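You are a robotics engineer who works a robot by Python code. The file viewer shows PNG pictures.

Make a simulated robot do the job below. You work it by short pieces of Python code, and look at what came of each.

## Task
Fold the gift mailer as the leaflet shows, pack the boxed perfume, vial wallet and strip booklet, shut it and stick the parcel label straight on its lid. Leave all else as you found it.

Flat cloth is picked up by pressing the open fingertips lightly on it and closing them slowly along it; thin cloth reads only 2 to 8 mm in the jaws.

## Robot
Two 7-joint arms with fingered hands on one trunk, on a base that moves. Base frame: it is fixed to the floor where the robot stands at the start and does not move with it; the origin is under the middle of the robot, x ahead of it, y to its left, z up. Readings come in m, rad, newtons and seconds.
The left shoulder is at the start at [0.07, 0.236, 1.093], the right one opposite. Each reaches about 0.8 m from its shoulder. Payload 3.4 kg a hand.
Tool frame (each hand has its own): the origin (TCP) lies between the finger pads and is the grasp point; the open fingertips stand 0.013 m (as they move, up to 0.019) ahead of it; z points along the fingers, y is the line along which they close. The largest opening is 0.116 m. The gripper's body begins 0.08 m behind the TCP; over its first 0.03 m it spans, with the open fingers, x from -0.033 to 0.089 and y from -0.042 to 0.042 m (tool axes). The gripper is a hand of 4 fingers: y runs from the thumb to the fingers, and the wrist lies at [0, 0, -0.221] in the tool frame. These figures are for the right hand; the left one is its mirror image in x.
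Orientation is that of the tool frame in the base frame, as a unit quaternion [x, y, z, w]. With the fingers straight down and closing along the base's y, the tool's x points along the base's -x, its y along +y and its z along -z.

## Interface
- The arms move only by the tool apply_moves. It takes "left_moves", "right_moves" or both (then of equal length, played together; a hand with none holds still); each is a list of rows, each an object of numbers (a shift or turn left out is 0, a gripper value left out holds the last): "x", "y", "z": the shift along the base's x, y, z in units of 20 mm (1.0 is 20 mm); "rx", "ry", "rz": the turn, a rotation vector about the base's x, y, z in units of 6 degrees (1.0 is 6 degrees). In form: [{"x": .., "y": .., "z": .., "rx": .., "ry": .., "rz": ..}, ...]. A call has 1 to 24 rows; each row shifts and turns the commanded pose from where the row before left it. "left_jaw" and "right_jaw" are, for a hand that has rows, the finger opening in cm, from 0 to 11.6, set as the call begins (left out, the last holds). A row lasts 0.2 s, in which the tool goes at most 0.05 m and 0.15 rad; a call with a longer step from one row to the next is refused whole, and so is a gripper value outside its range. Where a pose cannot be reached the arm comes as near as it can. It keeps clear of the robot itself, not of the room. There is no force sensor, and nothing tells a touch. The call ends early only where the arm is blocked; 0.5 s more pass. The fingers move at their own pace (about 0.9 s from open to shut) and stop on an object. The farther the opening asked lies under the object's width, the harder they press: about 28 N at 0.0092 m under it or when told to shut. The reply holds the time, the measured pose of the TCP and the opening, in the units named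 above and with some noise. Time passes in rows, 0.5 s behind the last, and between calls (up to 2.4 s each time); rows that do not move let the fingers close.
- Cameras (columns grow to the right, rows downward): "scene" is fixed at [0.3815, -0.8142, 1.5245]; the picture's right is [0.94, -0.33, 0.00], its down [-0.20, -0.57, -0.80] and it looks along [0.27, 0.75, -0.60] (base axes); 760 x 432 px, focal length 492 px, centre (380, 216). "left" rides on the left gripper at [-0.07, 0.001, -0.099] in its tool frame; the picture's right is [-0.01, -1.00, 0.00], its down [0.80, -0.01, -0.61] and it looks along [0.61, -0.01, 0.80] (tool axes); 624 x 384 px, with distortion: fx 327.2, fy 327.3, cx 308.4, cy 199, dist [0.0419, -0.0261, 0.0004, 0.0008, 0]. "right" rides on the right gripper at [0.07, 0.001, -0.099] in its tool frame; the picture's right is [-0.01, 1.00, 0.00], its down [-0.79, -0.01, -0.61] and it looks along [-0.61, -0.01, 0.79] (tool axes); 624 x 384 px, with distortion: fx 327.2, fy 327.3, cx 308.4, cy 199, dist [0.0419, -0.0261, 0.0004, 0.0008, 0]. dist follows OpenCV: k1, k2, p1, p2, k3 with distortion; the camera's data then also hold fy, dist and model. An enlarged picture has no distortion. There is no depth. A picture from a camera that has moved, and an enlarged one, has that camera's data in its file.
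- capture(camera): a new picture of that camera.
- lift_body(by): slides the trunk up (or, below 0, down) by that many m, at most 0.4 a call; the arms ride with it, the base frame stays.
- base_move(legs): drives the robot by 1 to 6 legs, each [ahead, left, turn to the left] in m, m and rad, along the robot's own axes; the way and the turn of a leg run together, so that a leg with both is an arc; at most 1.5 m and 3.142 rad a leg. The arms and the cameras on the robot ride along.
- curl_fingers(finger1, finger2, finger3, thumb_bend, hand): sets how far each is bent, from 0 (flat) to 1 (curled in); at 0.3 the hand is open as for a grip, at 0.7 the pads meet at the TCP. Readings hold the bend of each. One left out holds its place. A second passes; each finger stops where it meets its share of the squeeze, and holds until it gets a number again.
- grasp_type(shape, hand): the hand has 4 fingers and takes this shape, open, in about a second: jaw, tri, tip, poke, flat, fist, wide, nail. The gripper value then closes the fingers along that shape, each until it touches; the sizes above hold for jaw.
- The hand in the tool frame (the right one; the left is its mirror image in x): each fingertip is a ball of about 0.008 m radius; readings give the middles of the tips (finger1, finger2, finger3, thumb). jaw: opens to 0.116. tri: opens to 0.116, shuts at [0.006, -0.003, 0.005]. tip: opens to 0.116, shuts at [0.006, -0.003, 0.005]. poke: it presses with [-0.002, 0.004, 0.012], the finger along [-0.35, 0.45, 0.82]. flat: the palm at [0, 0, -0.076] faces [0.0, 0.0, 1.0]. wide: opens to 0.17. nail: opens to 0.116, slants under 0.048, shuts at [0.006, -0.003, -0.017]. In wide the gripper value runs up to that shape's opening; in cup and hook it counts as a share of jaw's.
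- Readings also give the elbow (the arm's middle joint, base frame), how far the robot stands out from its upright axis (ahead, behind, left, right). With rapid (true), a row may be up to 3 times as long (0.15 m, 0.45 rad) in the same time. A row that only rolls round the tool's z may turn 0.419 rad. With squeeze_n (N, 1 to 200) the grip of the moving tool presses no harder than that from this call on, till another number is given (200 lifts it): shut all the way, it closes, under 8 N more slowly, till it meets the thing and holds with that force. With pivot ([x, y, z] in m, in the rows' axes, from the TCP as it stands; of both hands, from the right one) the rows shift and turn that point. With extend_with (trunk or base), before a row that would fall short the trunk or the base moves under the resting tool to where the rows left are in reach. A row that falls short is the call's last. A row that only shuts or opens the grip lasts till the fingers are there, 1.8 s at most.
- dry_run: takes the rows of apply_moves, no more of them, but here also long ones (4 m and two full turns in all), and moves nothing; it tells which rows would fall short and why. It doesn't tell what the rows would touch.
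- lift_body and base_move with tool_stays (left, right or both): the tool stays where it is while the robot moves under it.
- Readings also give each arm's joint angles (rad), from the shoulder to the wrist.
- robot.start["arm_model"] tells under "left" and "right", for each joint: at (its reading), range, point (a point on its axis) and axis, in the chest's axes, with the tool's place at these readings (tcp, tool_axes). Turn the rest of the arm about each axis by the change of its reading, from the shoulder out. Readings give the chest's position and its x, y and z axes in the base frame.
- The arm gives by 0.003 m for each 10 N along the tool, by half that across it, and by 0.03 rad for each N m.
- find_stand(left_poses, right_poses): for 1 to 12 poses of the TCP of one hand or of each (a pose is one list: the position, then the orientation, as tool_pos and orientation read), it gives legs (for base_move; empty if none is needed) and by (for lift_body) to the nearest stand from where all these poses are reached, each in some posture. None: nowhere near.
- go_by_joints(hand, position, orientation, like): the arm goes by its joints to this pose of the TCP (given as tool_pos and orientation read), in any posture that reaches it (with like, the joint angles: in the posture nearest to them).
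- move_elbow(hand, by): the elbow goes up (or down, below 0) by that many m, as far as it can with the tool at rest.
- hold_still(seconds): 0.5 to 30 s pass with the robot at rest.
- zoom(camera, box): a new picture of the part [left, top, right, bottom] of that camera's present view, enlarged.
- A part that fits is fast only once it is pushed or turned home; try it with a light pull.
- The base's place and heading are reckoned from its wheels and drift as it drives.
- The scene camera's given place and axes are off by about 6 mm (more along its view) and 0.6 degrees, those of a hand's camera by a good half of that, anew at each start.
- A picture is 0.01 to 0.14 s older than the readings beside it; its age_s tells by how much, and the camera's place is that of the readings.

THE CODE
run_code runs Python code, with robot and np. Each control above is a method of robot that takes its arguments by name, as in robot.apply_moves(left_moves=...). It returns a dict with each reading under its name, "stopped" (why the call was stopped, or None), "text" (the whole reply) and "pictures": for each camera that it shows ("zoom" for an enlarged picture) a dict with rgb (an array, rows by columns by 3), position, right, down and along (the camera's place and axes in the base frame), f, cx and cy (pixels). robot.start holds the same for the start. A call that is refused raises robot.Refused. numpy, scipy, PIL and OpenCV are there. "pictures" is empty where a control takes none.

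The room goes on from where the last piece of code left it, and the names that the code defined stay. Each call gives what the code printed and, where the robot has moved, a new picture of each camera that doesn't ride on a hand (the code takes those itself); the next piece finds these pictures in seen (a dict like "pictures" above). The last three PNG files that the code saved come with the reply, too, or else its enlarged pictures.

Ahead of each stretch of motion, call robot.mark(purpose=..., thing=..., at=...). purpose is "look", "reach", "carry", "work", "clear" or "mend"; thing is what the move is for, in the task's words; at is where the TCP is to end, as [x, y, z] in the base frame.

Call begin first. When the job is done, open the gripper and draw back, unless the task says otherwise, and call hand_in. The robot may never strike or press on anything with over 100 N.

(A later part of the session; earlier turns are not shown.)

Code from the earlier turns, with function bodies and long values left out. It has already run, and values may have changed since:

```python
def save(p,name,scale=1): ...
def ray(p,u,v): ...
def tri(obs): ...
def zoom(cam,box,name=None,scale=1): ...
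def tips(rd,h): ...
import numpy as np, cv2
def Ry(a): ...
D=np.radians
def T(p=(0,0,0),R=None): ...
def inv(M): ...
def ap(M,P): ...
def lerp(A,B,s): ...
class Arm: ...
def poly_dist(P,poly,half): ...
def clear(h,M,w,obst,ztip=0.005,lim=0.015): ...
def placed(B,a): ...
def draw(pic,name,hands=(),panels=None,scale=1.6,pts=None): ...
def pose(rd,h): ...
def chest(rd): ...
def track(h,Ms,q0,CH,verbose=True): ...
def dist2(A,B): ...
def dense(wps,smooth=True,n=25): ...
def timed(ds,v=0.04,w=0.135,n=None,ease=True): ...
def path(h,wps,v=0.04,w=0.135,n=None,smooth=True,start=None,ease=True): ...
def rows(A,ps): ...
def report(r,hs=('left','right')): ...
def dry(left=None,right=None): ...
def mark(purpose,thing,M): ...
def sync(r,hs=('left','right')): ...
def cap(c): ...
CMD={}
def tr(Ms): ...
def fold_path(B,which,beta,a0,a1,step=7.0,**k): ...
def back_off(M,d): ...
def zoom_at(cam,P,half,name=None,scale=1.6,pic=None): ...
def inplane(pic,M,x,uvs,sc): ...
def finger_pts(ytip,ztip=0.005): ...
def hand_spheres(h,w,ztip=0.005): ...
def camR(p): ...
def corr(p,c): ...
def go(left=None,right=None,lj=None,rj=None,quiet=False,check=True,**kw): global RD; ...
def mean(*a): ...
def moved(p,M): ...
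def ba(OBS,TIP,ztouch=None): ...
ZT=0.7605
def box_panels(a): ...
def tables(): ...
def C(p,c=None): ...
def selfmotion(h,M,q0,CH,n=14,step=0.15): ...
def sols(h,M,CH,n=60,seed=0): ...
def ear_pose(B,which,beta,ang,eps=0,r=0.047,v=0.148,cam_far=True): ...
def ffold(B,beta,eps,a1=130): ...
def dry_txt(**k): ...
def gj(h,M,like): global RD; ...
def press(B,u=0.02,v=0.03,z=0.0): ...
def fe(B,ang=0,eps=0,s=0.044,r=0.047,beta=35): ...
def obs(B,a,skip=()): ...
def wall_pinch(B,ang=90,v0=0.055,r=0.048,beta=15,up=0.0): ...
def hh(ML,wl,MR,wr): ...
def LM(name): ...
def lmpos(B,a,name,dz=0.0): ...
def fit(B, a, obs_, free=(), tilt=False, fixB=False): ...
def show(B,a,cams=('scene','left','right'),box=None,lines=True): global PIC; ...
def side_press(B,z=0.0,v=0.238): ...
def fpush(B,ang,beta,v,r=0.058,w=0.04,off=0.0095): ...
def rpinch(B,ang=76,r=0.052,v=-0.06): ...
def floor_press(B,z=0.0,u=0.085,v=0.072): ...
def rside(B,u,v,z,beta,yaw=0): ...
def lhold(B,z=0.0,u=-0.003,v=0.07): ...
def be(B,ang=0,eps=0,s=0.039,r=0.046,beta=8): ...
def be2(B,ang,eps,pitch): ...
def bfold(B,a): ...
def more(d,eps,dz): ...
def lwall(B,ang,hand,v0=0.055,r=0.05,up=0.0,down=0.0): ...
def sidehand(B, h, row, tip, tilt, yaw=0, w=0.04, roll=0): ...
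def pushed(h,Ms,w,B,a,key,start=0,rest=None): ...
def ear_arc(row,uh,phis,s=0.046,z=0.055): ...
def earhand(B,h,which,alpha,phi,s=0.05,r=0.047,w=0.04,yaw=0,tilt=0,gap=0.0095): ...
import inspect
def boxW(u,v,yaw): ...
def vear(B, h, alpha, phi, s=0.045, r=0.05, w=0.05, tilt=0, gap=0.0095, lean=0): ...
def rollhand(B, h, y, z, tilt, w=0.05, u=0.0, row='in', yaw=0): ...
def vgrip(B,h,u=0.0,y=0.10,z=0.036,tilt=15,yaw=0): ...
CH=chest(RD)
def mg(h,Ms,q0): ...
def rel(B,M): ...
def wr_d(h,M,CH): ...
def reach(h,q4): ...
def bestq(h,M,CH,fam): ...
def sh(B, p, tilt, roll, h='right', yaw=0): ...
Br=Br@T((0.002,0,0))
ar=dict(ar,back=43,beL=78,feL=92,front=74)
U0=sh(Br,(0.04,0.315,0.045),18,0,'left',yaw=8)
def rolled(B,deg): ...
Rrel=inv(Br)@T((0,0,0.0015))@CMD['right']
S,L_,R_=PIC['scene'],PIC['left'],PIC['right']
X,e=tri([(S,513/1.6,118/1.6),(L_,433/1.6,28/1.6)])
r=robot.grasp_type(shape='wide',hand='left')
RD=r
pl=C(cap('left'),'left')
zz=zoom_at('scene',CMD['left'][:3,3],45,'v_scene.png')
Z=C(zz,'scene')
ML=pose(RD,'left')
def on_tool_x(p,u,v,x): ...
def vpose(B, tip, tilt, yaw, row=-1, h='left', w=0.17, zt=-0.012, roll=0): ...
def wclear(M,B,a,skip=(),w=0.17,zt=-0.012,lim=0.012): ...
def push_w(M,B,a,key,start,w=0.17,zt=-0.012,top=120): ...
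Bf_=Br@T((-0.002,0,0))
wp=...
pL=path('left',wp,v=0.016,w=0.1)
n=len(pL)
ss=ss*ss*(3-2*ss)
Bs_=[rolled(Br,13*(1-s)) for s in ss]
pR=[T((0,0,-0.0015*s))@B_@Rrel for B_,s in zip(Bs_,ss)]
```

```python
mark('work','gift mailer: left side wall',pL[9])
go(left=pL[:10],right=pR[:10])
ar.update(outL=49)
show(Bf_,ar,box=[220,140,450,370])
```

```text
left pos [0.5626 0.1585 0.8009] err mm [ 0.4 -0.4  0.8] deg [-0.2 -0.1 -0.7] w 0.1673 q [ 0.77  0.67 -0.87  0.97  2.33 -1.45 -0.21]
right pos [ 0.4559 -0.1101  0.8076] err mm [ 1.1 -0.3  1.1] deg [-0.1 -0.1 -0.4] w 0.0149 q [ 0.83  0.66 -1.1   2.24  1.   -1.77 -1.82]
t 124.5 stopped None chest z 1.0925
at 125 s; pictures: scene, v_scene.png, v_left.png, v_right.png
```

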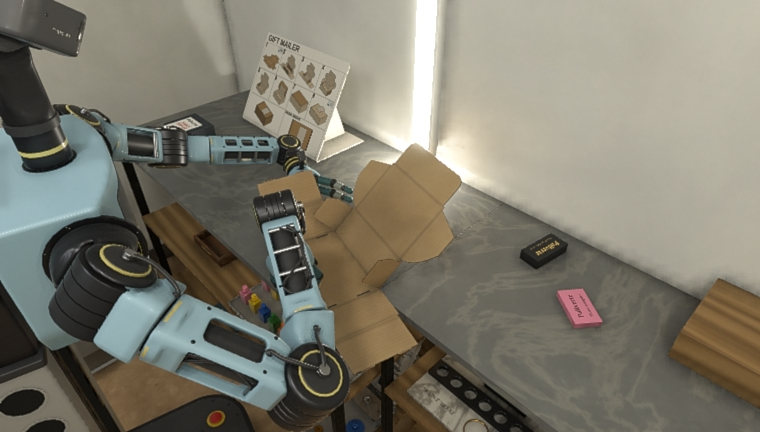

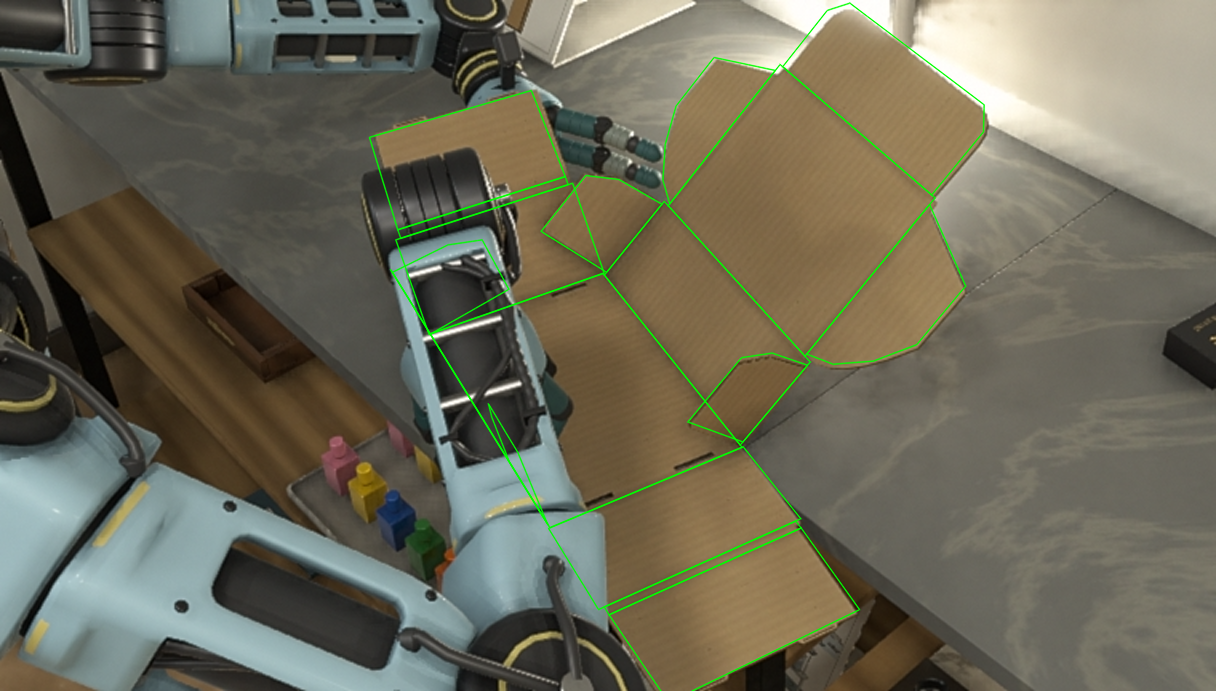

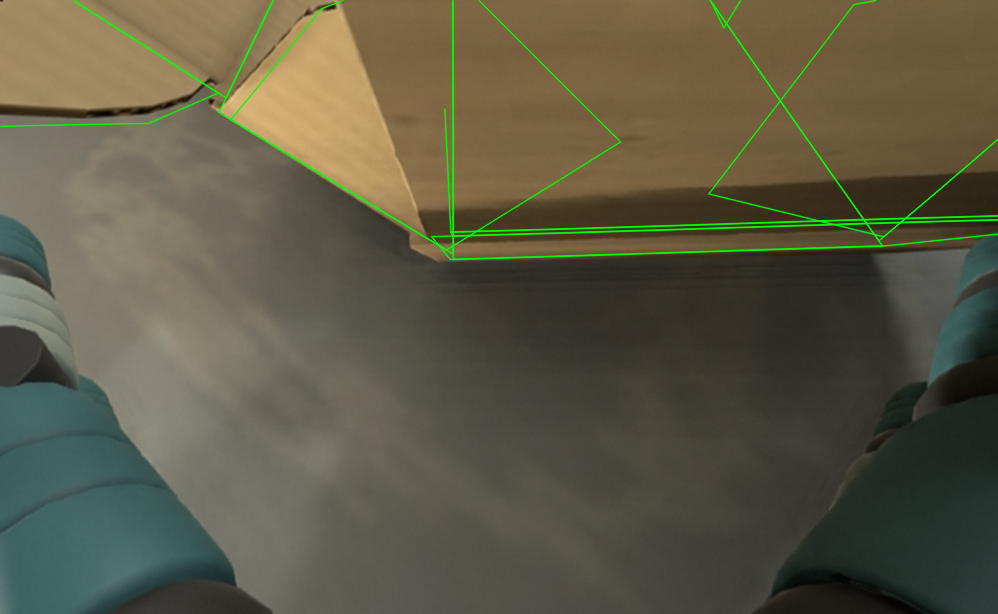

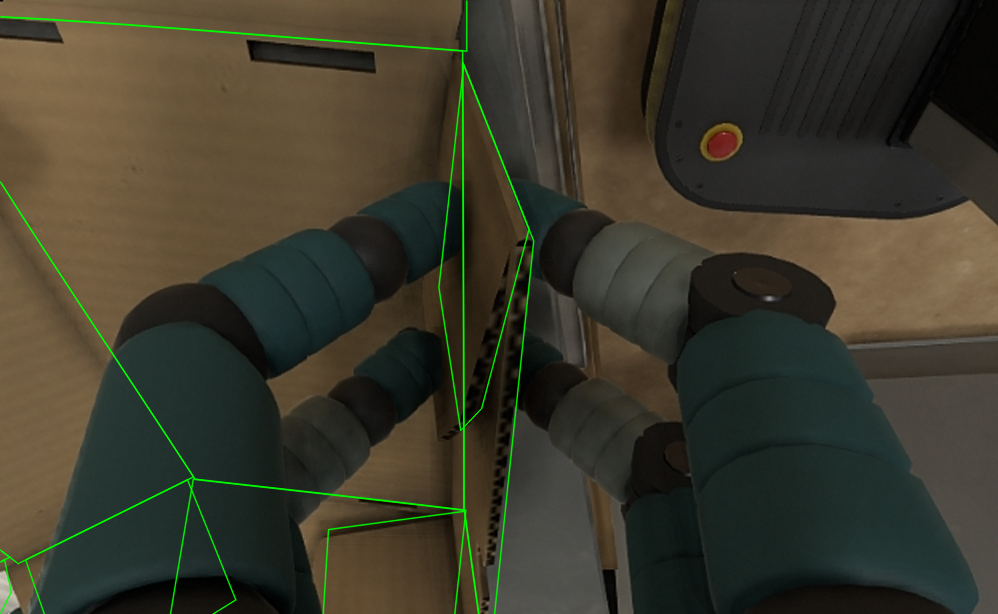

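```python
Bs0=Bf_@T((0.002,0,0))
res=[]
for tl in (8,11,15):
  for yw in (-8,-11,-14):
    for rl in (0,-6,-12,-18):
      for u in (0.15,0.16,0.17):
        M=vpose(Bs0,(u,0.102,0.047),tl,yw,row=1,roll=rl)
        tp=ap(inv(Bs0)@M,[[sx*0.019,sy*0.093,-0.012] for sx in (1,-1) for sy in (1,-1)])
        dz=0.0135-tp[:,2].min(); M=T((0,0,dz))@M
        th=push_w(M,Bs0,ar,'outL',30,top=100)
        c=wclear(M,Bs0,dict(ar,outL=th+1,beL=88),skip=('outL','spL','inL'),lim=0.02)
        m=min([x for x in c if not (x[0]=='table' and x[1].startswith('f'))] or [('','',20)],key=lambda x:x[2])
        res.append((m[2],tl,yw,rl,u,th,m[0],m[1],round(wr_d('left',M,CH),3),round(ap(M,[0,0,-0.221])[2]-ZT,3)))
res.sort(reverse=True)
for x in [x for x in res if x[8]<0.568][:22]: print(x)
```

```text
(-2, 15, -8, 0, 0.17, 85, 'wingL', 'f-1+1_1', np.float64(0.566), np.float64(0.086))
(-2, 11, -8, -6, 0.17, 89, 'wingL', 'f-1+1_1', np.float64(0.567), np.float64(0.081))
(-3, 11, -8, 0, 0.16, 85, 'wingL', 'f-1+1_1', np.float64(0.564), np.float64(0.072))
(-3, 11, -11, 0, 0.15, 75, 'wingL', 'f-1+1_1', np.float64(0.566), np.float64(0.072))
(-3, 8, -8, -6, 0.16, 89, 'wingL', 'f-1+1_1', np.float64(0.563), np.float64(0.071))
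(-3, 8, -8, -12, 0.17, 91, 'wingL', 'f-1+1_1', np.float64(0.567), np.float64(0.08))
(-4, 15, -8, 0, 0.16, 85, 'wingL', 'f-1+1_1', np.float64(0.557), np.float64(0.086))
(-4, 15, -8, 0, 0.15, 85, 'wingL', 'f-1+1_1', np.float64(0.548), np.float64(0.086))
(-4, 15, -8, -6, 0.17, 91, 'wingL', 'f-1+1_1', np.float64(0.56), np.float64(0.095))
(-4, 15, -11, 0, 0.15, 74, 'wingL', 'f-1+1_1', np.float64(0.559), np.float64(0.086))
(-4, 11, -8, 0, 0.15, 85, 'wingL', 'f-1+1_1', np.float64(0.555), np.float64(0.072))
(-4, 11, -8, -12, 0.17, 92, 'wingL', 'f-1+1_1', np.float64(0.562), np.float64(0.091))
(-4, 11, -11, -6, 0.15, 82, 'wingL', 'f-1+1_1', np.float64(0.56), np.float64(0.081))
(-4, 8, -8, -6, 0.15, 89, 'wingL', 'f-1+1_1', np.float64(0.554), np.float64(0.071))
(-4, 8, -8, -18, 0.17, 92, 'wingL', 'f-1+1_0', np.float64(0.563), np.float64(0.089))
(-4, 8, -11, -6, 0.15, 81, 'wingL', 'f-1+1_1', np.float64(0.565), np.float64(0.071))
(-4, 8, -11, -12, 0.15, 85, 'wingL', 'f-1+1_1', np.float64(0.56), np.float64(0.08))
(-5, 15, -8, -6, 0.15, 91, 'wingL', 'f-1+1_1', np.float64(0.542), np.float64(0.095))
(-5, 15, -8, -12, 0.15, 94, 'wingL', 'f-1+1_1', np.float64(0.537), np.float64(0.104))
(-5, 15, -11, -6, 0.16, 82, 'wingL', 'f-1+1_1', np.float64(0.562), np.float64(0.095))
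(-5, 15, -11, -6, 0.15, 82, 'wingL', 'f-1+1_1', np.float64(0.553), np.float64(0.095))
(-5, 15, -11, -12, 0.17, 88, 'wingL', 'f-1+1_0', np.float64(0.566), np.float64(0.104))
at 125 s; pictures: none, as the robot has not moved
```

```python
def sim_hook(Ms,B,a,w=0.17,zt=-0.012):
    a=dict(a); out=[]
    for M in Ms:
        last=None
        while a['back']<100:
            pl_=placed(B,dict(a,beL=90)); c=clear('left',M,w,{k:pl_[k] for k in ('back','lid','wingL','beL')},ztip=zt,lim=-0.0003)
            if not c: break
            last=c; a['back']+=1
        th=push_w(M,B,a,'outL',30,top=100); a['outL']=th+1
        tp=ap(inv(B)@M,[[sx*0.019,sy*(w/2+0.008),zt] for sx in (-1,1) for sy in (1,-1)])
        print(np.round(tp[:2],3).tolist(),'lowz %.3f'%tp[:,2].min(),round(wr_d('left',M,CH),3),'back',a['back'],last,'out',th,wclear(M,B,dict(a,beL=90),skip=('outL','spL','inL','back','lid','wingL','beL'),w=w,zt=zt,lim=0.008))
    return a
H=[vpose(Bs0,(0.157,0.130,0.051),14,-7,row=1),vpose(Bs0,(0.155,0.103,0.049),14,-9,row=1),vpose(Bs0,(0.135,0.100,0.052),13,-9,row=1),vpose(Bs0,(0.118,0.099,0.058),11,-9,row=1),vpose(Bs0,(0.103,0.100,0.062),9,-8.5,row=1)]
pH=path('left',H,v=0.009,w=0.1); print(len(pH))
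_=sim_hook(pH,Bs0,dict(ar,front=87))
```

```text
14
[[0.154, 0.164, 0.059], [-0.032, 0.175, 0.059]] lowz 0.022 0.544 back 43 None out 50 []
[[0.155, 0.154, 0.056], [-0.03, 0.169, 0.056]] lowz 0.019 0.549 back 43 None out 52 []
[[0.157, 0.144, 0.053], [-0.029, 0.163, 0.054]] lowz 0.017 0.553 back 43 None out 55 []
[[0.157, 0.134, 0.052], [-0.028, 0.156, 0.052]] lowz 0.015 0.557 back 43 None out 58 [('table', 'pod', 7)]
[[0.157, 0.125, 0.05], [-0.028, 0.149, 0.05]] lowz 0.014 0.558 back 43 None out 64 [('table', 'pod', 5)]
[[0.156, 0.115, 0.05], [-0.028, 0.141, 0.05]] lowz 0.013 0.558 back 43 None out 70 [('table', 'pod', 5)]
[[0.155, 0.105, 0.049], [-0.028, 0.134, 0.049]] lowz 0.012 0.559 back 45 [('wingL', 'f-1+1_1', -1)] out 78 [('table', 'pod', 4)]
[[0.149, 0.101, 0.05], [-0.035, 0.13, 0.05]] lowz 0.013 0.554 back 47 [('wingL', 'f-1+1_1', 0)] out 83 [('table', 'pod', 4)]
[[0.141, 0.1, 0.051], [-0.043, 0.129, 0.051]] lowz 0.014 0.546 back 50 [('back', 'f-1+1_1', -1), ('beL', 'f-1+1_1', 0)] out 83 [('table', 'pod', 5)]
[[0.132, 0.1, 0.053], [-0.052, 0.129, 0.053]] lowz 0.016 0.539 back 56 [('back', 'f-1+1_1', -1), ('beL', 'f-1+1_1', 0)] out 84 [('table', 'pod', 5)]
[[0.124, 0.099, 0.056], [-0.059, 0.128, 0.056]] lowz 0.019 0.532 back 63 [('back', 'f-1+1_1', -1)] out 85 [('table', 'pod', 7), ('feL', 'f-1-1_2', 7)]
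[[0.116, 0.099, 0.059], [-0.068, 0.128, 0.059]] lowz 0.021 0.526 back 70 [('back', 'f-1+1_1', -1)] out 86 [('table', 'pod', 7), ('feL', 'f-1-1_2', 7)]
[[0.108, 0.099, 0.061], [-0.076, 0.128, 0.061]] lowz 0.023 0.519 back 77 [('back', 'f-1+1_1', -1), ('beL', 'f-1+1_1', 0)] out 86 [('table', 'pod', 8), ('front', 'f-1-1_2', 8), ('feL', 'f-1-1_2', 6)]
[[0.103, 0.1, 0.062], [-0.081, 0.127, 0.062]] lowz 0.024 0.515 back 81 [('back', 'f-1+1_1', -1), ('beL', 'f-1+1_1', -1)] out 84 [('table', 'pod', 8), ('front', 'f-1-1_2', 8), ('feL', 'f-1-1_2', 6)]
at 125 s; pictures: none, as the robot has not moved
```

```python
H=[vpose(Bs0,(0.157,0.130,0.052),16,-7,row=1),vpose(Bs0,(0.155,0.103,0.050),16,-9,row=1),vpose(Bs0,(0.135,0.100,0.053),15,-9,row=1),vpose(Bs0,(0.118,0.099,0.059),12,-9,row=1),vpose(Bs0,(0.105,0.100,0.063),10,-9,row=1)]
pH=path('left',H,v=0.011,w=0.1); n=len(pH); print(n)
R0=CMD['right']; X=inv(Bs0)@R0
R1=Bs0@T(X[:3,3]+[0.0105,0,0.0015],Ry(D(8))@X[:3,:3]); print(rel(Bs0,R0),rel(Bs0,R1))
ss=np.clip((np.arange(1,n+1)-2)/7,0,1); pR=[lerp(R0,R1,s) for s in ss]
print([wclear(M,Bs0,ar,skip=list(box_panels({})),lim=0.006) for M in pH])
mark('work','gift mailer: left side wall and back wall',pH[-1])
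go(left=pH,right=pR)
ar.update(outL=84,back=80,front=87,beL=88)
show(Bs0,ar,box=[220,120,450,370])
```

```text
11
[-0.095 -0.077  0.046] z[ 0.1   0.09 -0.99] [-0.085 -0.077  0.048] z[-0.04  0.09 -0.99]
[[], [], [], [], [('table', 'f+1-1_2', 6)], [('table', 'f+1+1_2', 6)], [], [], [], [], []]
left pos [0.5284 0.0892 0.8013] err mm [ 1.8 -0.9 -1.4] deg [ 0.  -0.1 -0.2] w 0.1696 q [ 0.67  0.66 -0.88  1.17  2.37 -1.39 -0.2 ]
right pos [ 0.4663 -0.1058  0.8097] err mm [1.1 2.1 1.7] deg [0.  0.1 0. ] w 0.014 q [ 0.91  0.63 -1.1   2.09  1.2  -1.77 -1.88]
t 127.4 stopped None chest z 1.092
at 128 s; pictures: scene, v_scene.png, v_left.png, v_right.png
```

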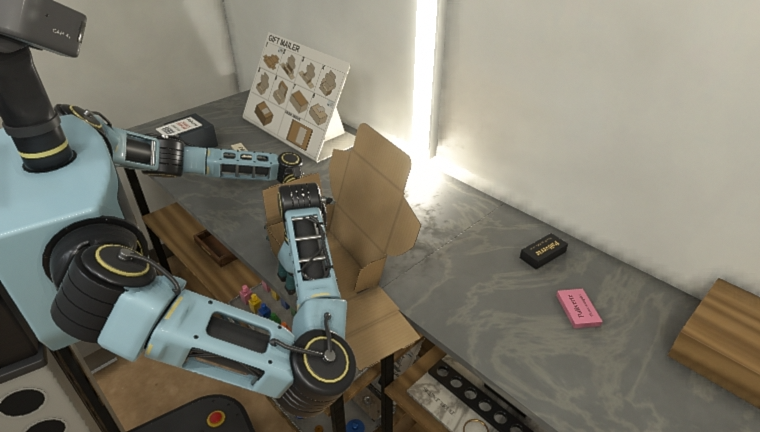

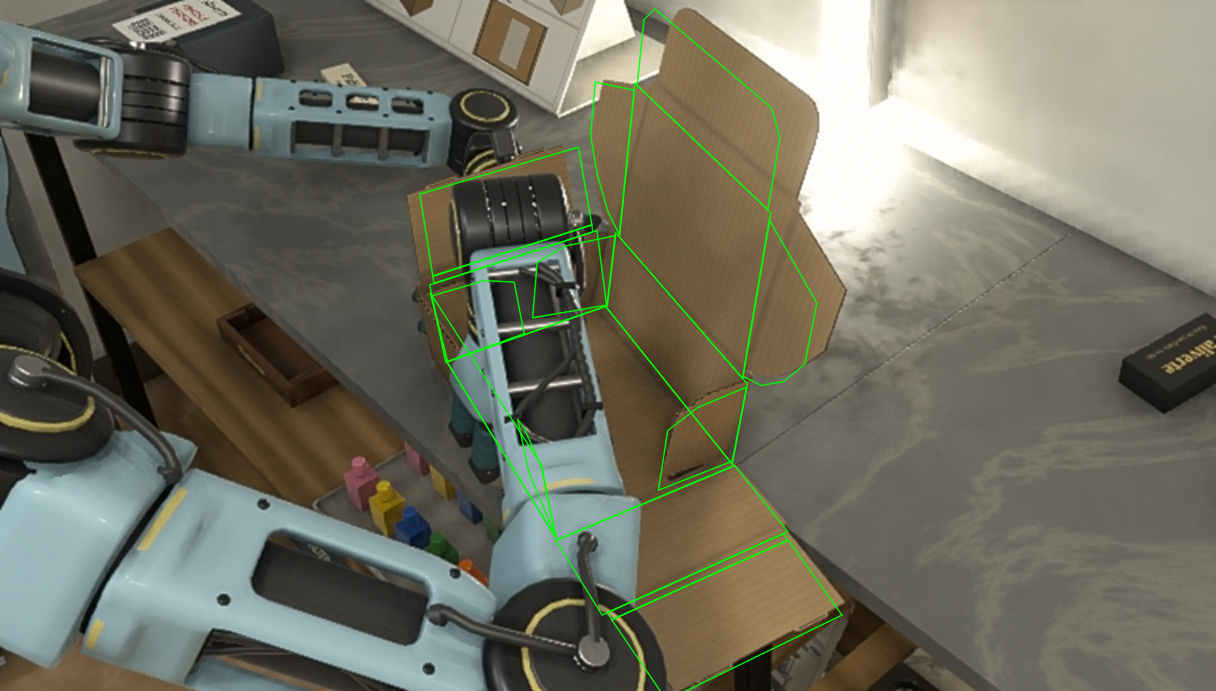

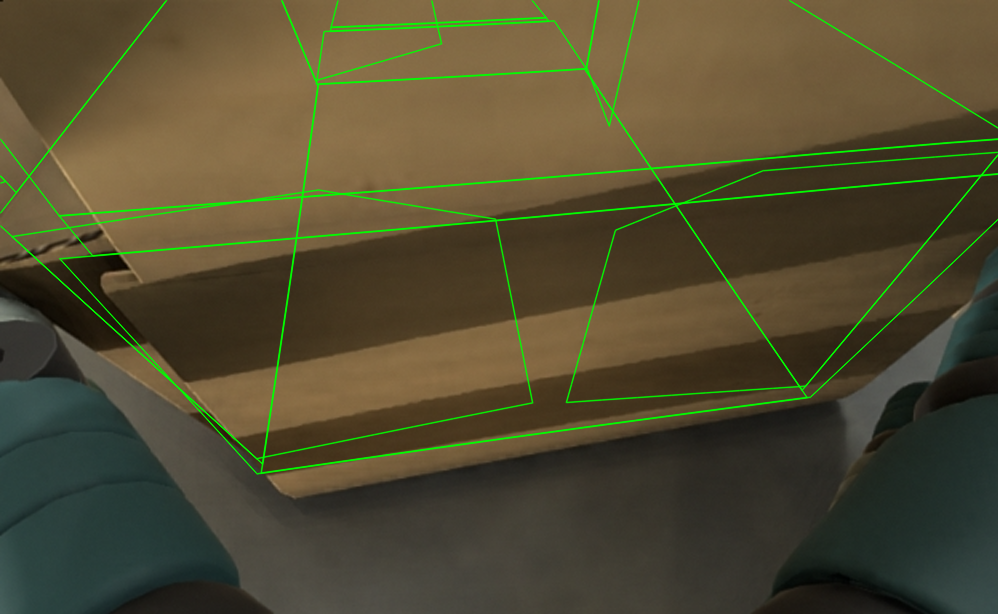

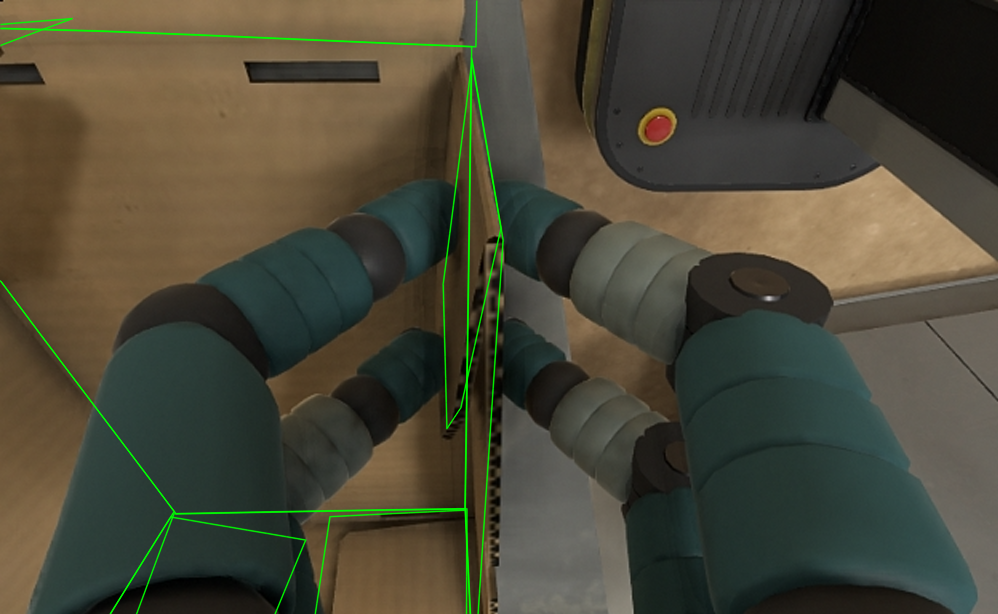

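```python
S,L_,R_=PIC['scene'],PIC['left'],PIC['right']
O=[(S,1.6,'slotBR',(685,472)),(S,1.6,'inFL',(409,194)),(S,1.6,'inBR',(845,603)),(S,1.6,'lidTopR',(799,203)),(S,1.6,'lidTopL',(660,79)),(S,1.6,'beAR',(674,417)),(S,1.6,'beLowR',(659,478)),(S,1.6,'floorBR',(733,461)),
   (R_,1.6,'slotFR',(312,72)),(R_,1.6,'frontTopR',(495,240)),(R_,1.6,'feLowL',(341,534)),(L_,1.6,'outBL',(104,281)),(L_,1.6,'floorBL',(288,490)),(L_,1.6,'floorFL',(838,395))]
Bu,au=fit(Bs0,ar,O,free=('front','back','beR','feL','outL','inL','lid'))
draw(L_,'v_left.png',panels=placed(Bu,au))
print(np.round(ap(inv(Bu),tips(RD,'left')),4)); print(rel(Bu,CMD['left']),rel(Bu,CMD['right']))
z=zoom('scene',[255,170,345,270]); draw(C(z,'scene'),'v_scene.png',panels=None,scale=1.6,pts=tips(RD,'left'))
```

```text
box W [-0.1223 -0.0261  0.7605] yaw -8.9 tilt [0. 0.] {'front': 85.3, 'back': 75.3, 'lid': -4.8, 'beR': 81.8, 'inR': -0.9, 'feR': 173.0, 'feL': 87.5, 'beL': 88.0, 'outL': 84.0, 'inL': -2.7}
resid mm {'slotBR': 2.3, 'inFL': 0.0, 'inBR': 0.2, 'lidTopR': 2.6, 'lidTopL': 2.2, 'beAR': 0.9, 'beLowR': 1.2, 'floorBR': 3.8, 'slotFR': 3.1, 'frontTopR': 1.2, 'feLowL': 1.8, 'outBL': 0.5, 'floorBL': 1.7, 'floorFL': 3.5}
[[ 0.1144  0.092   0.0618]
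 [ 0.1154  0.0988  0.0252]
 [-0.071   0.1359  0.0243]
 [-0.0703  0.1295  0.0627]]
[0.018 0.102 0.042] z[-0.19 -0.97 -0.17] [-0.085 -0.078  0.048] z[-0.04  0.09 -0.99]
at 128 s; pictures: v_left.png, v_scene.png
```

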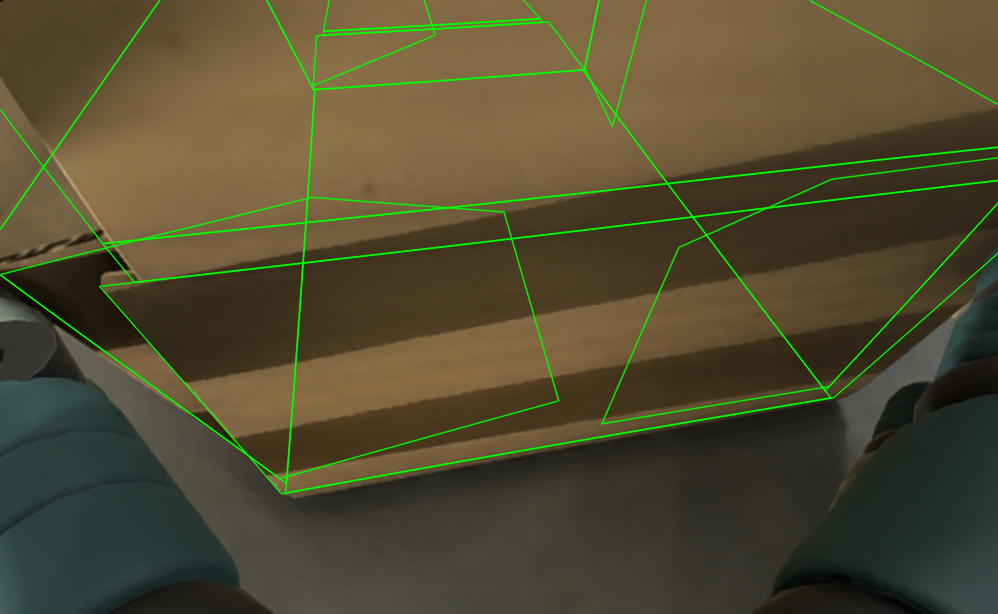

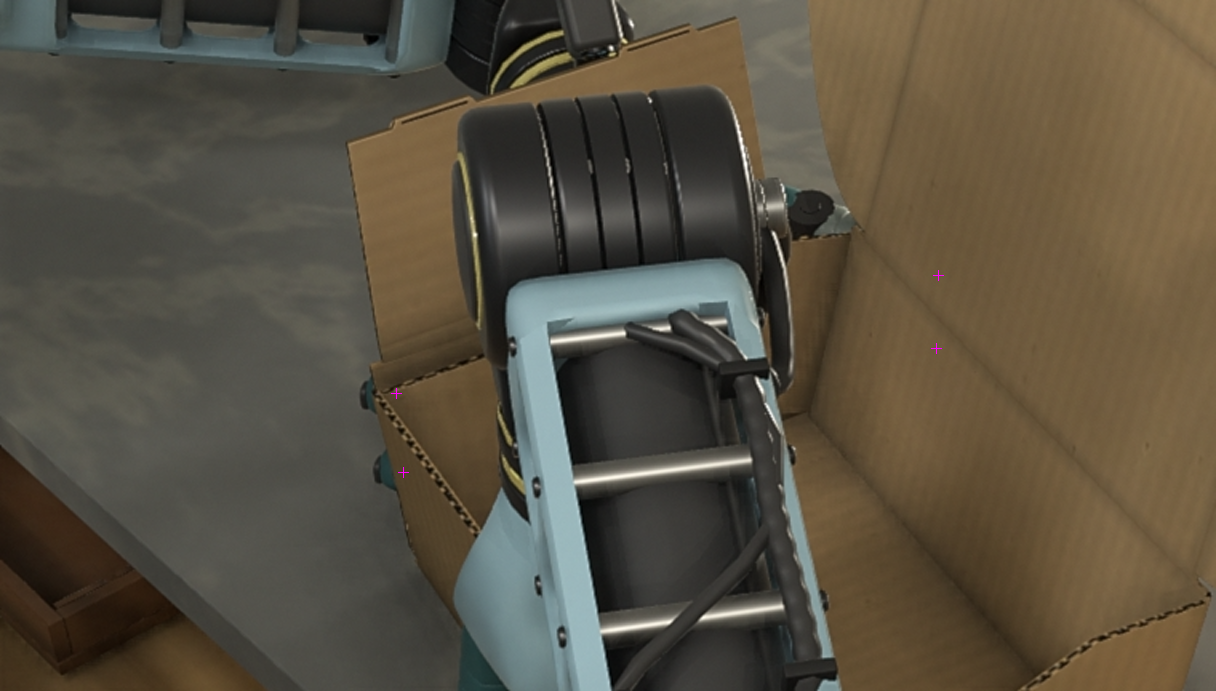

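```python
A1=vpose(Bu,(0.103,0.096,0.063),9,-10,row=1); A2=vpose(Bu,(0.0925,0.102,0.064),8,-8,row=1)
pA=path('left',[A1,A2],v=0.008,w=0.1); print(len(pA))
_=sim_hook(pA,Bu,dict(au,lid=0))
mark('work','gift mailer: back wall',A2)
go(left=pA)
show(Bu,dict(au,back=87,outL=80),box=[255,170,375,300],cams=('scene','left'))
```

```text
4
[[0.107, 0.094, 0.063], [-0.075, 0.128, 0.063]] lowz 0.025 0.512 back 79.32752524156186 [('back', 'f-1+1_1', -1), ('beL', 'f-1+1_1', -1)] out 86 [('feL', 'f-1-1_2', 6)]
[[0.102, 0.097, 0.063], [-0.082, 0.128, 0.063]] lowz 0.025 0.506 back 83.32752524156186 [('back', 'f-1+1_1', -1)] out 83 [('feL', 'f-1-1_2', 7)]
[[0.096, 0.1, 0.063], [-0.088, 0.128, 0.064]] lowz 0.026 0.499 back 87.32752524156186 [('back', 'f-1+1_1', -1), ('beL', 'f-1+1_1', -1)] out 88 [('table', 'pod', 8)]
[[0.093, 0.102, 0.064], [-0.092, 0.128, 0.064]] lowz 0.026 0.494 back 89.32752524156186 [('back', 'f-1+1_1', 0), ('beL', 'f-1+1_1', -1)] out 92 [('table', 'pod', 8)]
left pos [0.5086 0.0906 0.8025] err mm [ 1.2  0.7 -1.5] deg [-0.1  0.2 -0.3] w 0.1701 q [ 0.56  0.74 -0.84  1.31  2.41 -1.31 -0.2 ]
t 129.0 stopped None chest z 1.092
at 129 s; pictures: scene, v_scene.png, v_left.png
```

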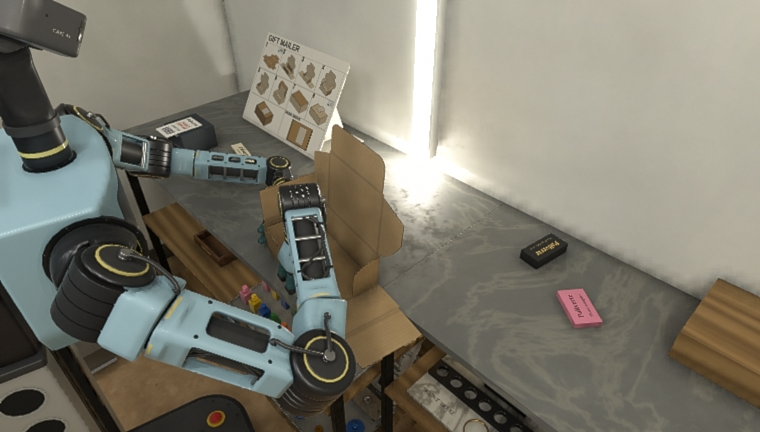

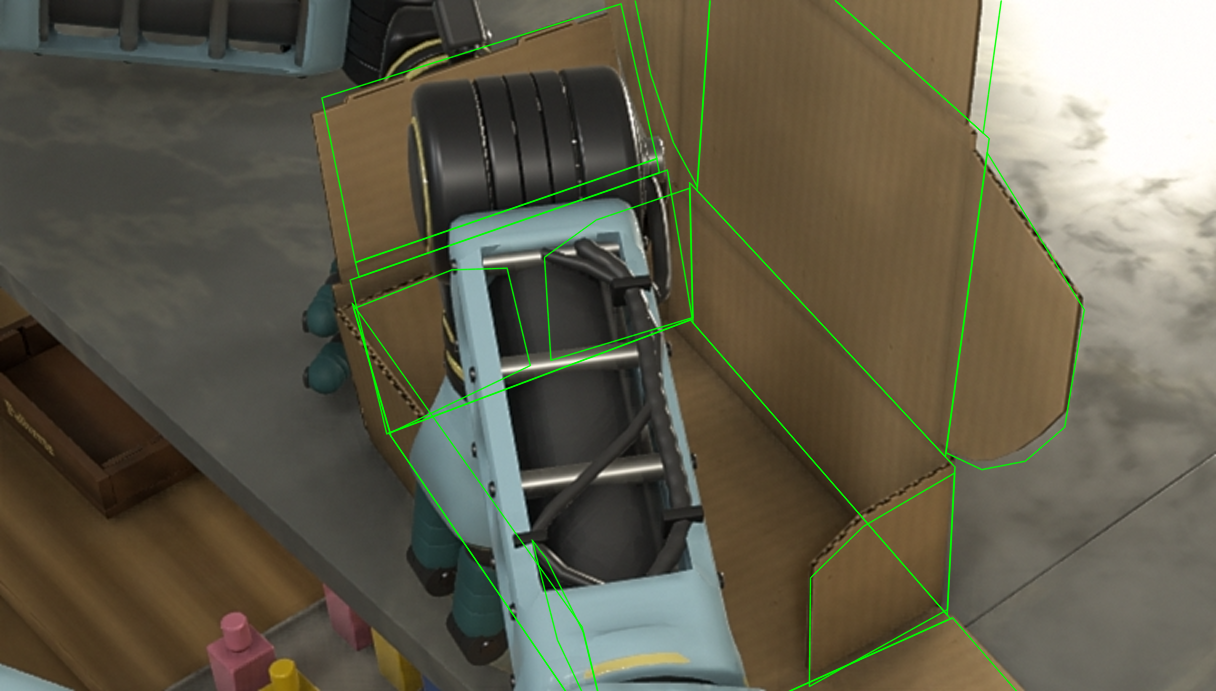

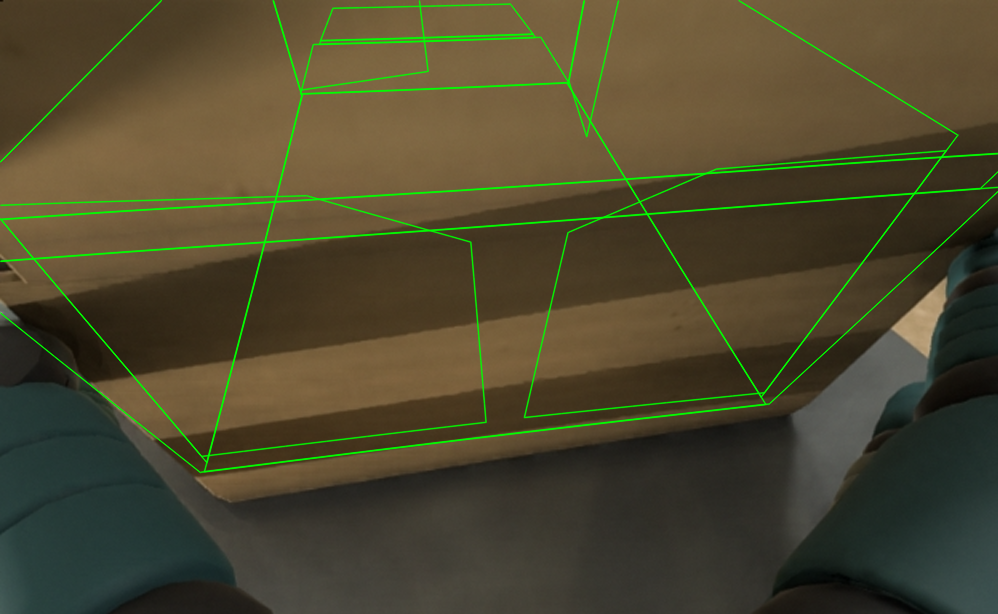

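```python
S,L_=PIC['scene'],PIC['left']; R_=C(cap('right'),'right'); save(R_,'v_right.png',1.6)
O=[(S,1.6,'inFL',(313,114)),(S,1.6,'outFL',(335,285)),(S,1.6,'frontTopL',(341,311)),(S,1.6,'backTopR',(953,461)),(S,1.6,'lidTopR',(972,130)),(S,1.6,'floorBR',(949,612)),(S,1.6,'beLowR',(808,672)),(S,1.6,'beAR',(813,562)),(S,1.6,'floorBL',(685,322)),
   (L_,1.6,'floorBL',(224,490)),(L_,1.6,'floorFL',(790,408))]
Bv,av=fit(Bu,dict(au,back=87,outL=82),O,free=('front','back','beR','outL','lid'))
Bv2,av2=fit(Bu,dict(au,back=87,outL=82),O,free=('front','back','beR','outL','lid'),tilt=True)
print(np.round(ap(inv(Bv),tips(RD,'left')),4)); print(rel(Bv,CMD['left']),rel(Bv,CMD['right']))
draw(L_,'v_left.png',panels=placed(Bv,av)); draw(R_,'v_right.png',panels=placed(Bv,av))
z=zoom('scene',[250,210,295,255]); draw(C(z,'scene'),'v_scene.png',panels=placed(Bv,av),scale=1.6,pts=tips(RD,'left'))
```

```text
box W [-0.1245 -0.0226  0.7605] yaw -7.5 tilt [-0. -0.] {'front': 84.5, 'back': 84.6, 'lid': -0.2, 'beR': 80.4, 'inR': -0.9, 'feR': 173.0, 'feL': 87.5, 'beL': 88.0, 'outL': 83.2, 'inL': -2.7}
resid mm {'inFL': 2.6, 'outFL': 2.6, 'frontTopL': 2.5, 'backTopR': 1.4, 'lidTopR': 0.9, 'floorBR': 3.7, 'beLowR': 0.8, 'beAR': 1.0, 'floorBL': 3.2, 'floorFL': 3.4}
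box W [-0.1239 -0.0222  0.7581] yaw -7.5 tilt [-0.3  0. ] {'front': 84.6, 'back': 84.4, 'lid': -0.1, 'beR': 80.9, 'inR': -0.9, 'feR': 173.0, 'feL': 87.5, 'beL': 88.0, 'outL': 81.7, 'inL': -2.7}
resid mm {'inFL': 2.1, 'outFL': 3.0, 'frontTopL': 0.7, 'backTopR': 1.0, 'lidTopR': 1.2, 'floorBR': 3.1, 'beLowR': 0.7, 'beAR': 0.9, 'floorBL': 0.8, 'floorFL': 3.5}
[[ 0.1001  0.0986  0.0629]
 [ 0.1013  0.1031  0.0254]
 [-0.0859  0.1355  0.0252]
 [-0.0867  0.1312  0.0633]]
[0.004 0.103 0.044] z[-0.16 -0.98 -0.14] [-0.084 -0.079  0.048] z[-0.03  0.1  -0.99]
at 129 s; pictures: v_left.png, v_right.png, v_scene.png
```

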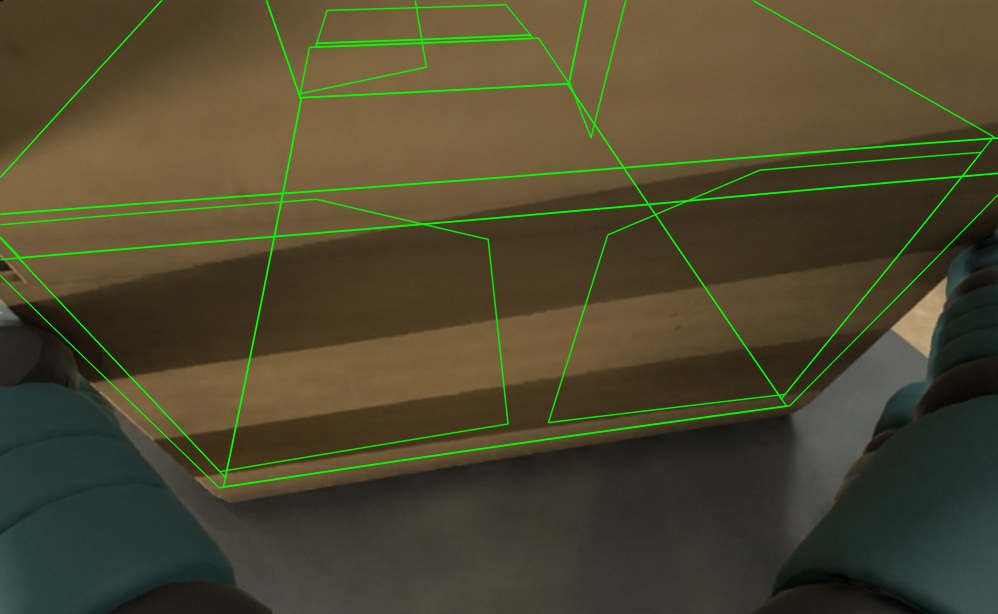

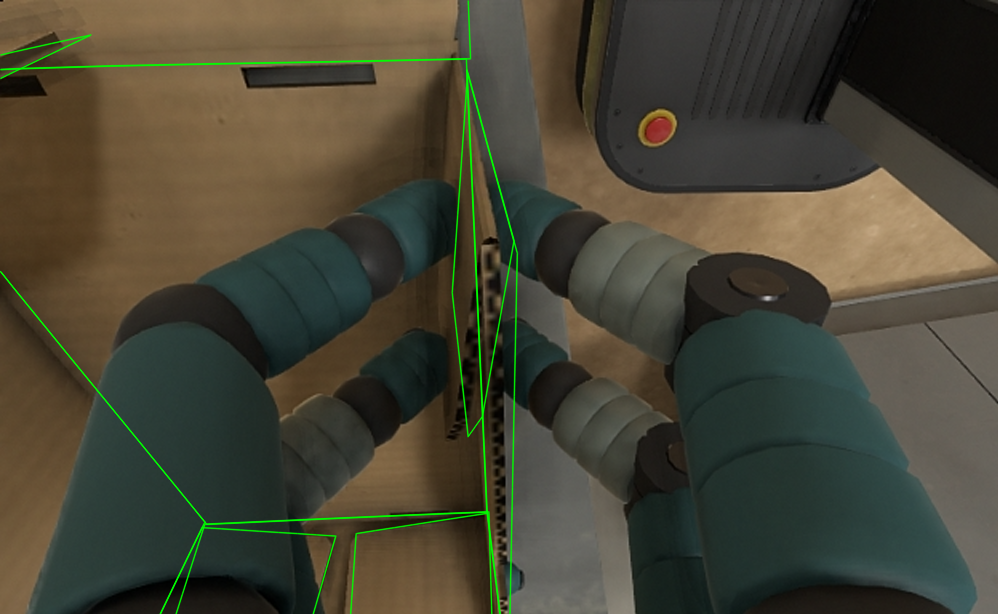

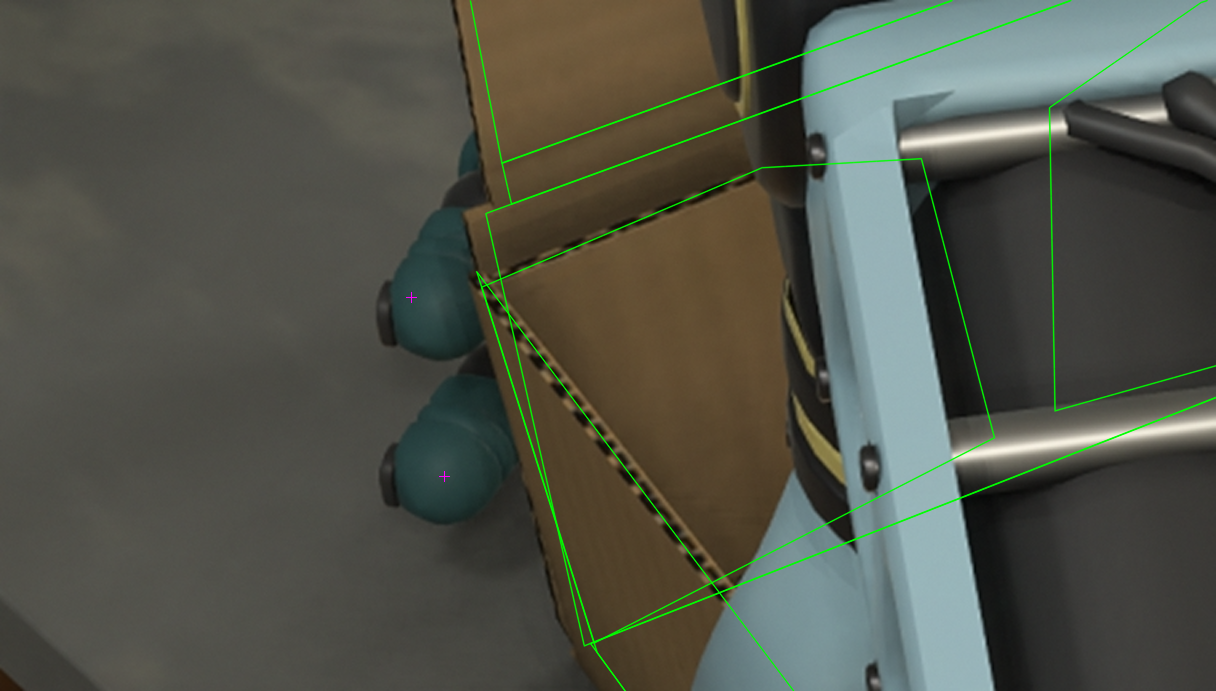

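```python
Bv_=Bv@T((-0.002,0,0))
V1=vpose(Bv_,(0.0925,0.1055,0.064),7.5,-6.5,row=1); V2=vpose(Bv_,(0.092,0.108,0.064),7,-3,row=1); V3=vpose(Bv_,(0.093,0.108,0.064),7,0,row=1)
pV=path('left',[V1,V2,V3],v=0.005,w=0.04); print(len(pV))
_=sim_hook(pV,Bv_,dict(av,lid=0))
mark('reach','gift mailer: left corners of front and back wall',V3)
go(left=pV)
print(RD['left_fingertips'])
show(Bv_,dict(av,back=89,outL=89,front=87),box=[255,170,375,300])
```

```text
6
[[0.097, 0.099, 0.064], [-0.087, 0.127, 0.064]] lowz 0.026 0.491 back 86.55946644370748 [('back', 'f-1+1_1', -1), ('beL', 'f-1+1_1', -1)] out 87 [('table', 'pod', 8), ('front', 'f-1-1_2', 8), ('feL', 'f-1-1_2', 7)]
[[0.093, 0.104, 0.064], [-0.091, 0.127, 0.064]] lowz 0.026 0.484 back 87.55946644370748 [('back', 'f-1+1_2', -1), ('beL', 'f-1+1_1', 0)] out 90 [('table', 'pod', 7)]
[[0.092, 0.107, 0.064], [-0.093, 0.124, 0.064]] lowz 0.026 0.478 back 87.55946644370748 None out 89 [('table', 'pod', 7)]
[[0.092, 0.108, 0.064], [-0.094, 0.119, 0.064]] lowz 0.026 0.472 back 87.55946644370748 None out 89 [('table', 'pod', 6), ('front', 'f-1-1_2', 5), ('feL', 'f-1-1_2', 5)]
[[0.092, 0.108, 0.064], [-0.094, 0.112, 0.064]] lowz 0.026 0.465 back 87.55946644370748 None out 89 [('table', 'pod', 6), ('front', 'f-1-1_2', 1), ('feL', 'f-1-1_2', 1)]
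[[0.093, 0.108, 0.064], [-0.093, 0.108, 0.064]] lowz 0.026 0.462 back 87.55946644370748 None out 89 [('table', 'pod', 6), ('front', 'f-1-1_2', -1), ('feL', 'f-1-1_2', -2)]
left pos [0.5037 0.0856 0.8035] err mm [ 1.4  1.2 -0.7] deg [-0.1  0.1 -0.5] w 0.1691 q [ 0.43  0.84 -0.8   1.51  2.47 -1.08 -0.21]
t 131.3 stopped None chest z 1.0932
[[-0.0191, 0.0964, -0.0155], [0.0184, 0.0944, -0.0139], [0.0192, -0.0956, -0.0141], [-0.0185, -0.0943, -0.0135]]
at 131 s; pictures: scene, v_scene.png, v_left.png, v_right.png
```

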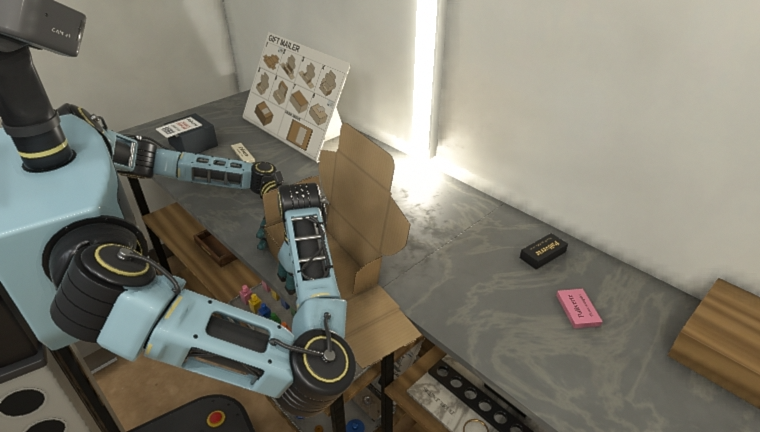

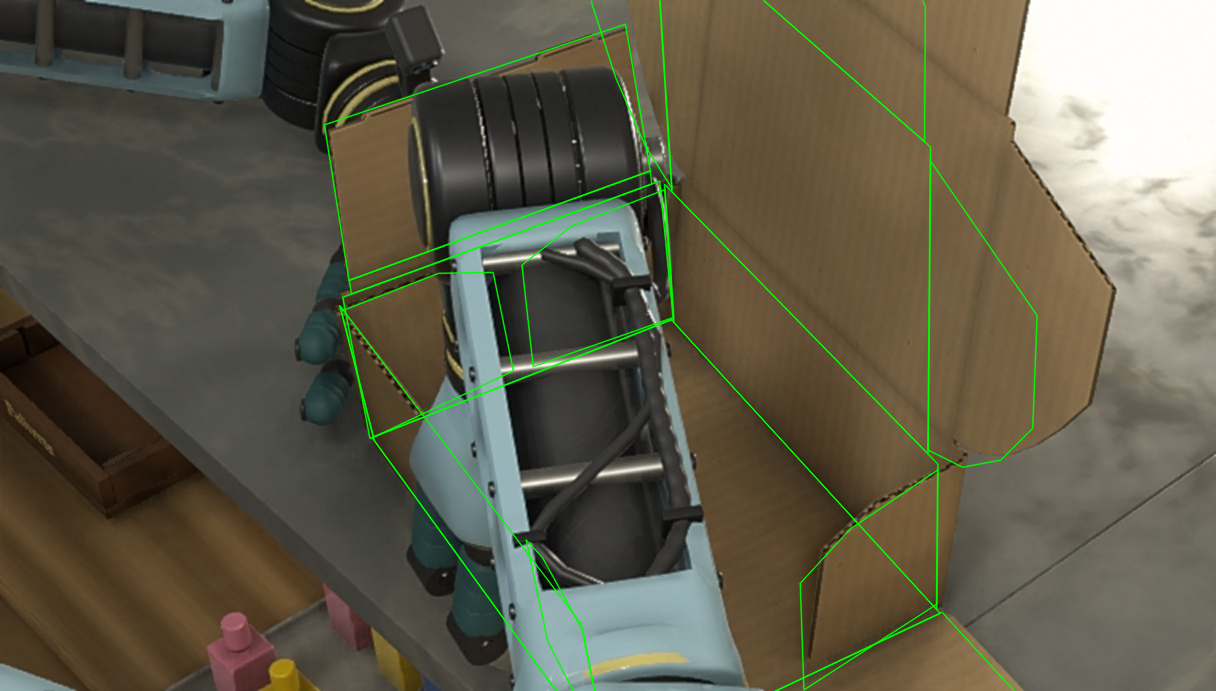

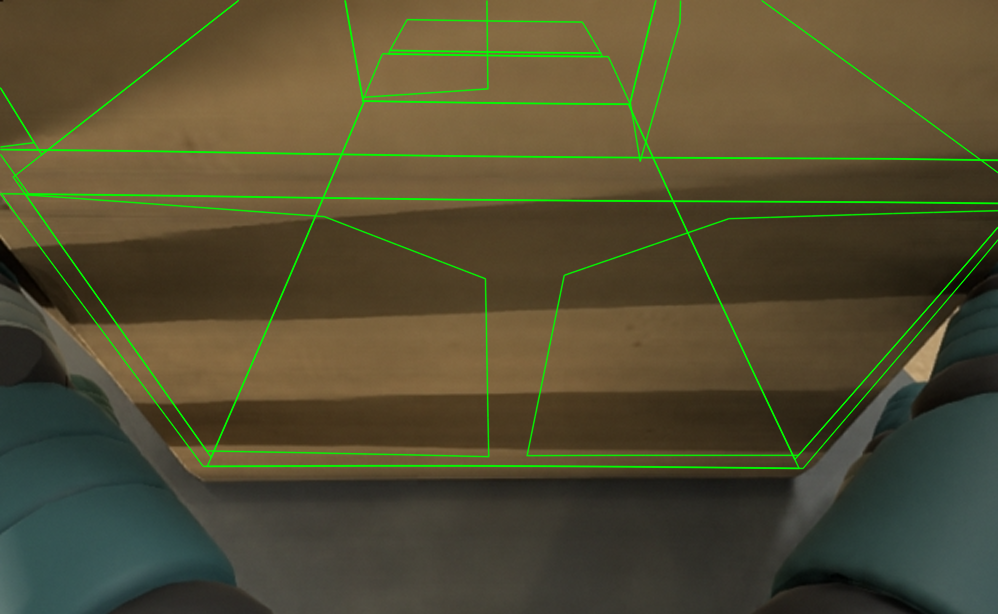

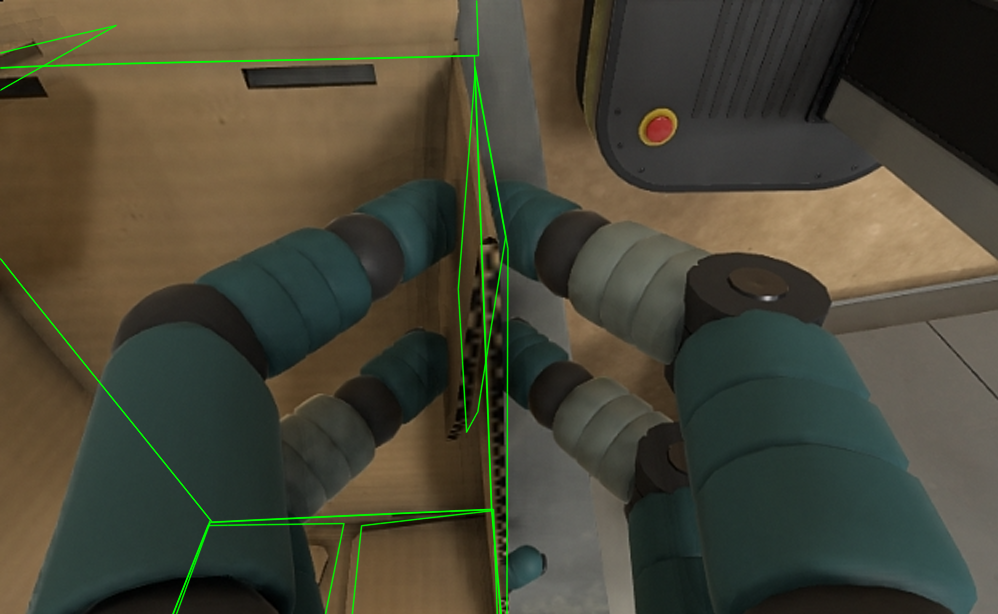

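```python
mark('work','gift mailer: hold front and back wall upright',V3)
go(left=[V3]*4,lj=0.135,squeeze_n=20)
print(RD['left_fingertips'],RD['left_bend'])
show(Bv,dict(av,back=89,outL=89,front=88),box=[255,170,375,300])
```

```text
left pos [0.5033 0.0858 0.8048] err mm [1.  1.4 0.6] deg [-0.1  0.1 -0.2] w 0.1619 q [ 0.42  0.84 -0.8   1.51  2.47 -1.07 -0.21]
t 132.7 stopped None chest z 1.0932
[[-0.0187, 0.0892, -0.0092], [0.0188, 0.0849, -0.0067], [0.0186, -0.0872, -0.0079], [-0.0194, -0.091, -0.0096]] [0.05, 0.09, 0.07, 0.08]
at 133 s; pictures: scene, v_scene.png, v_left.png, v_right.png
```

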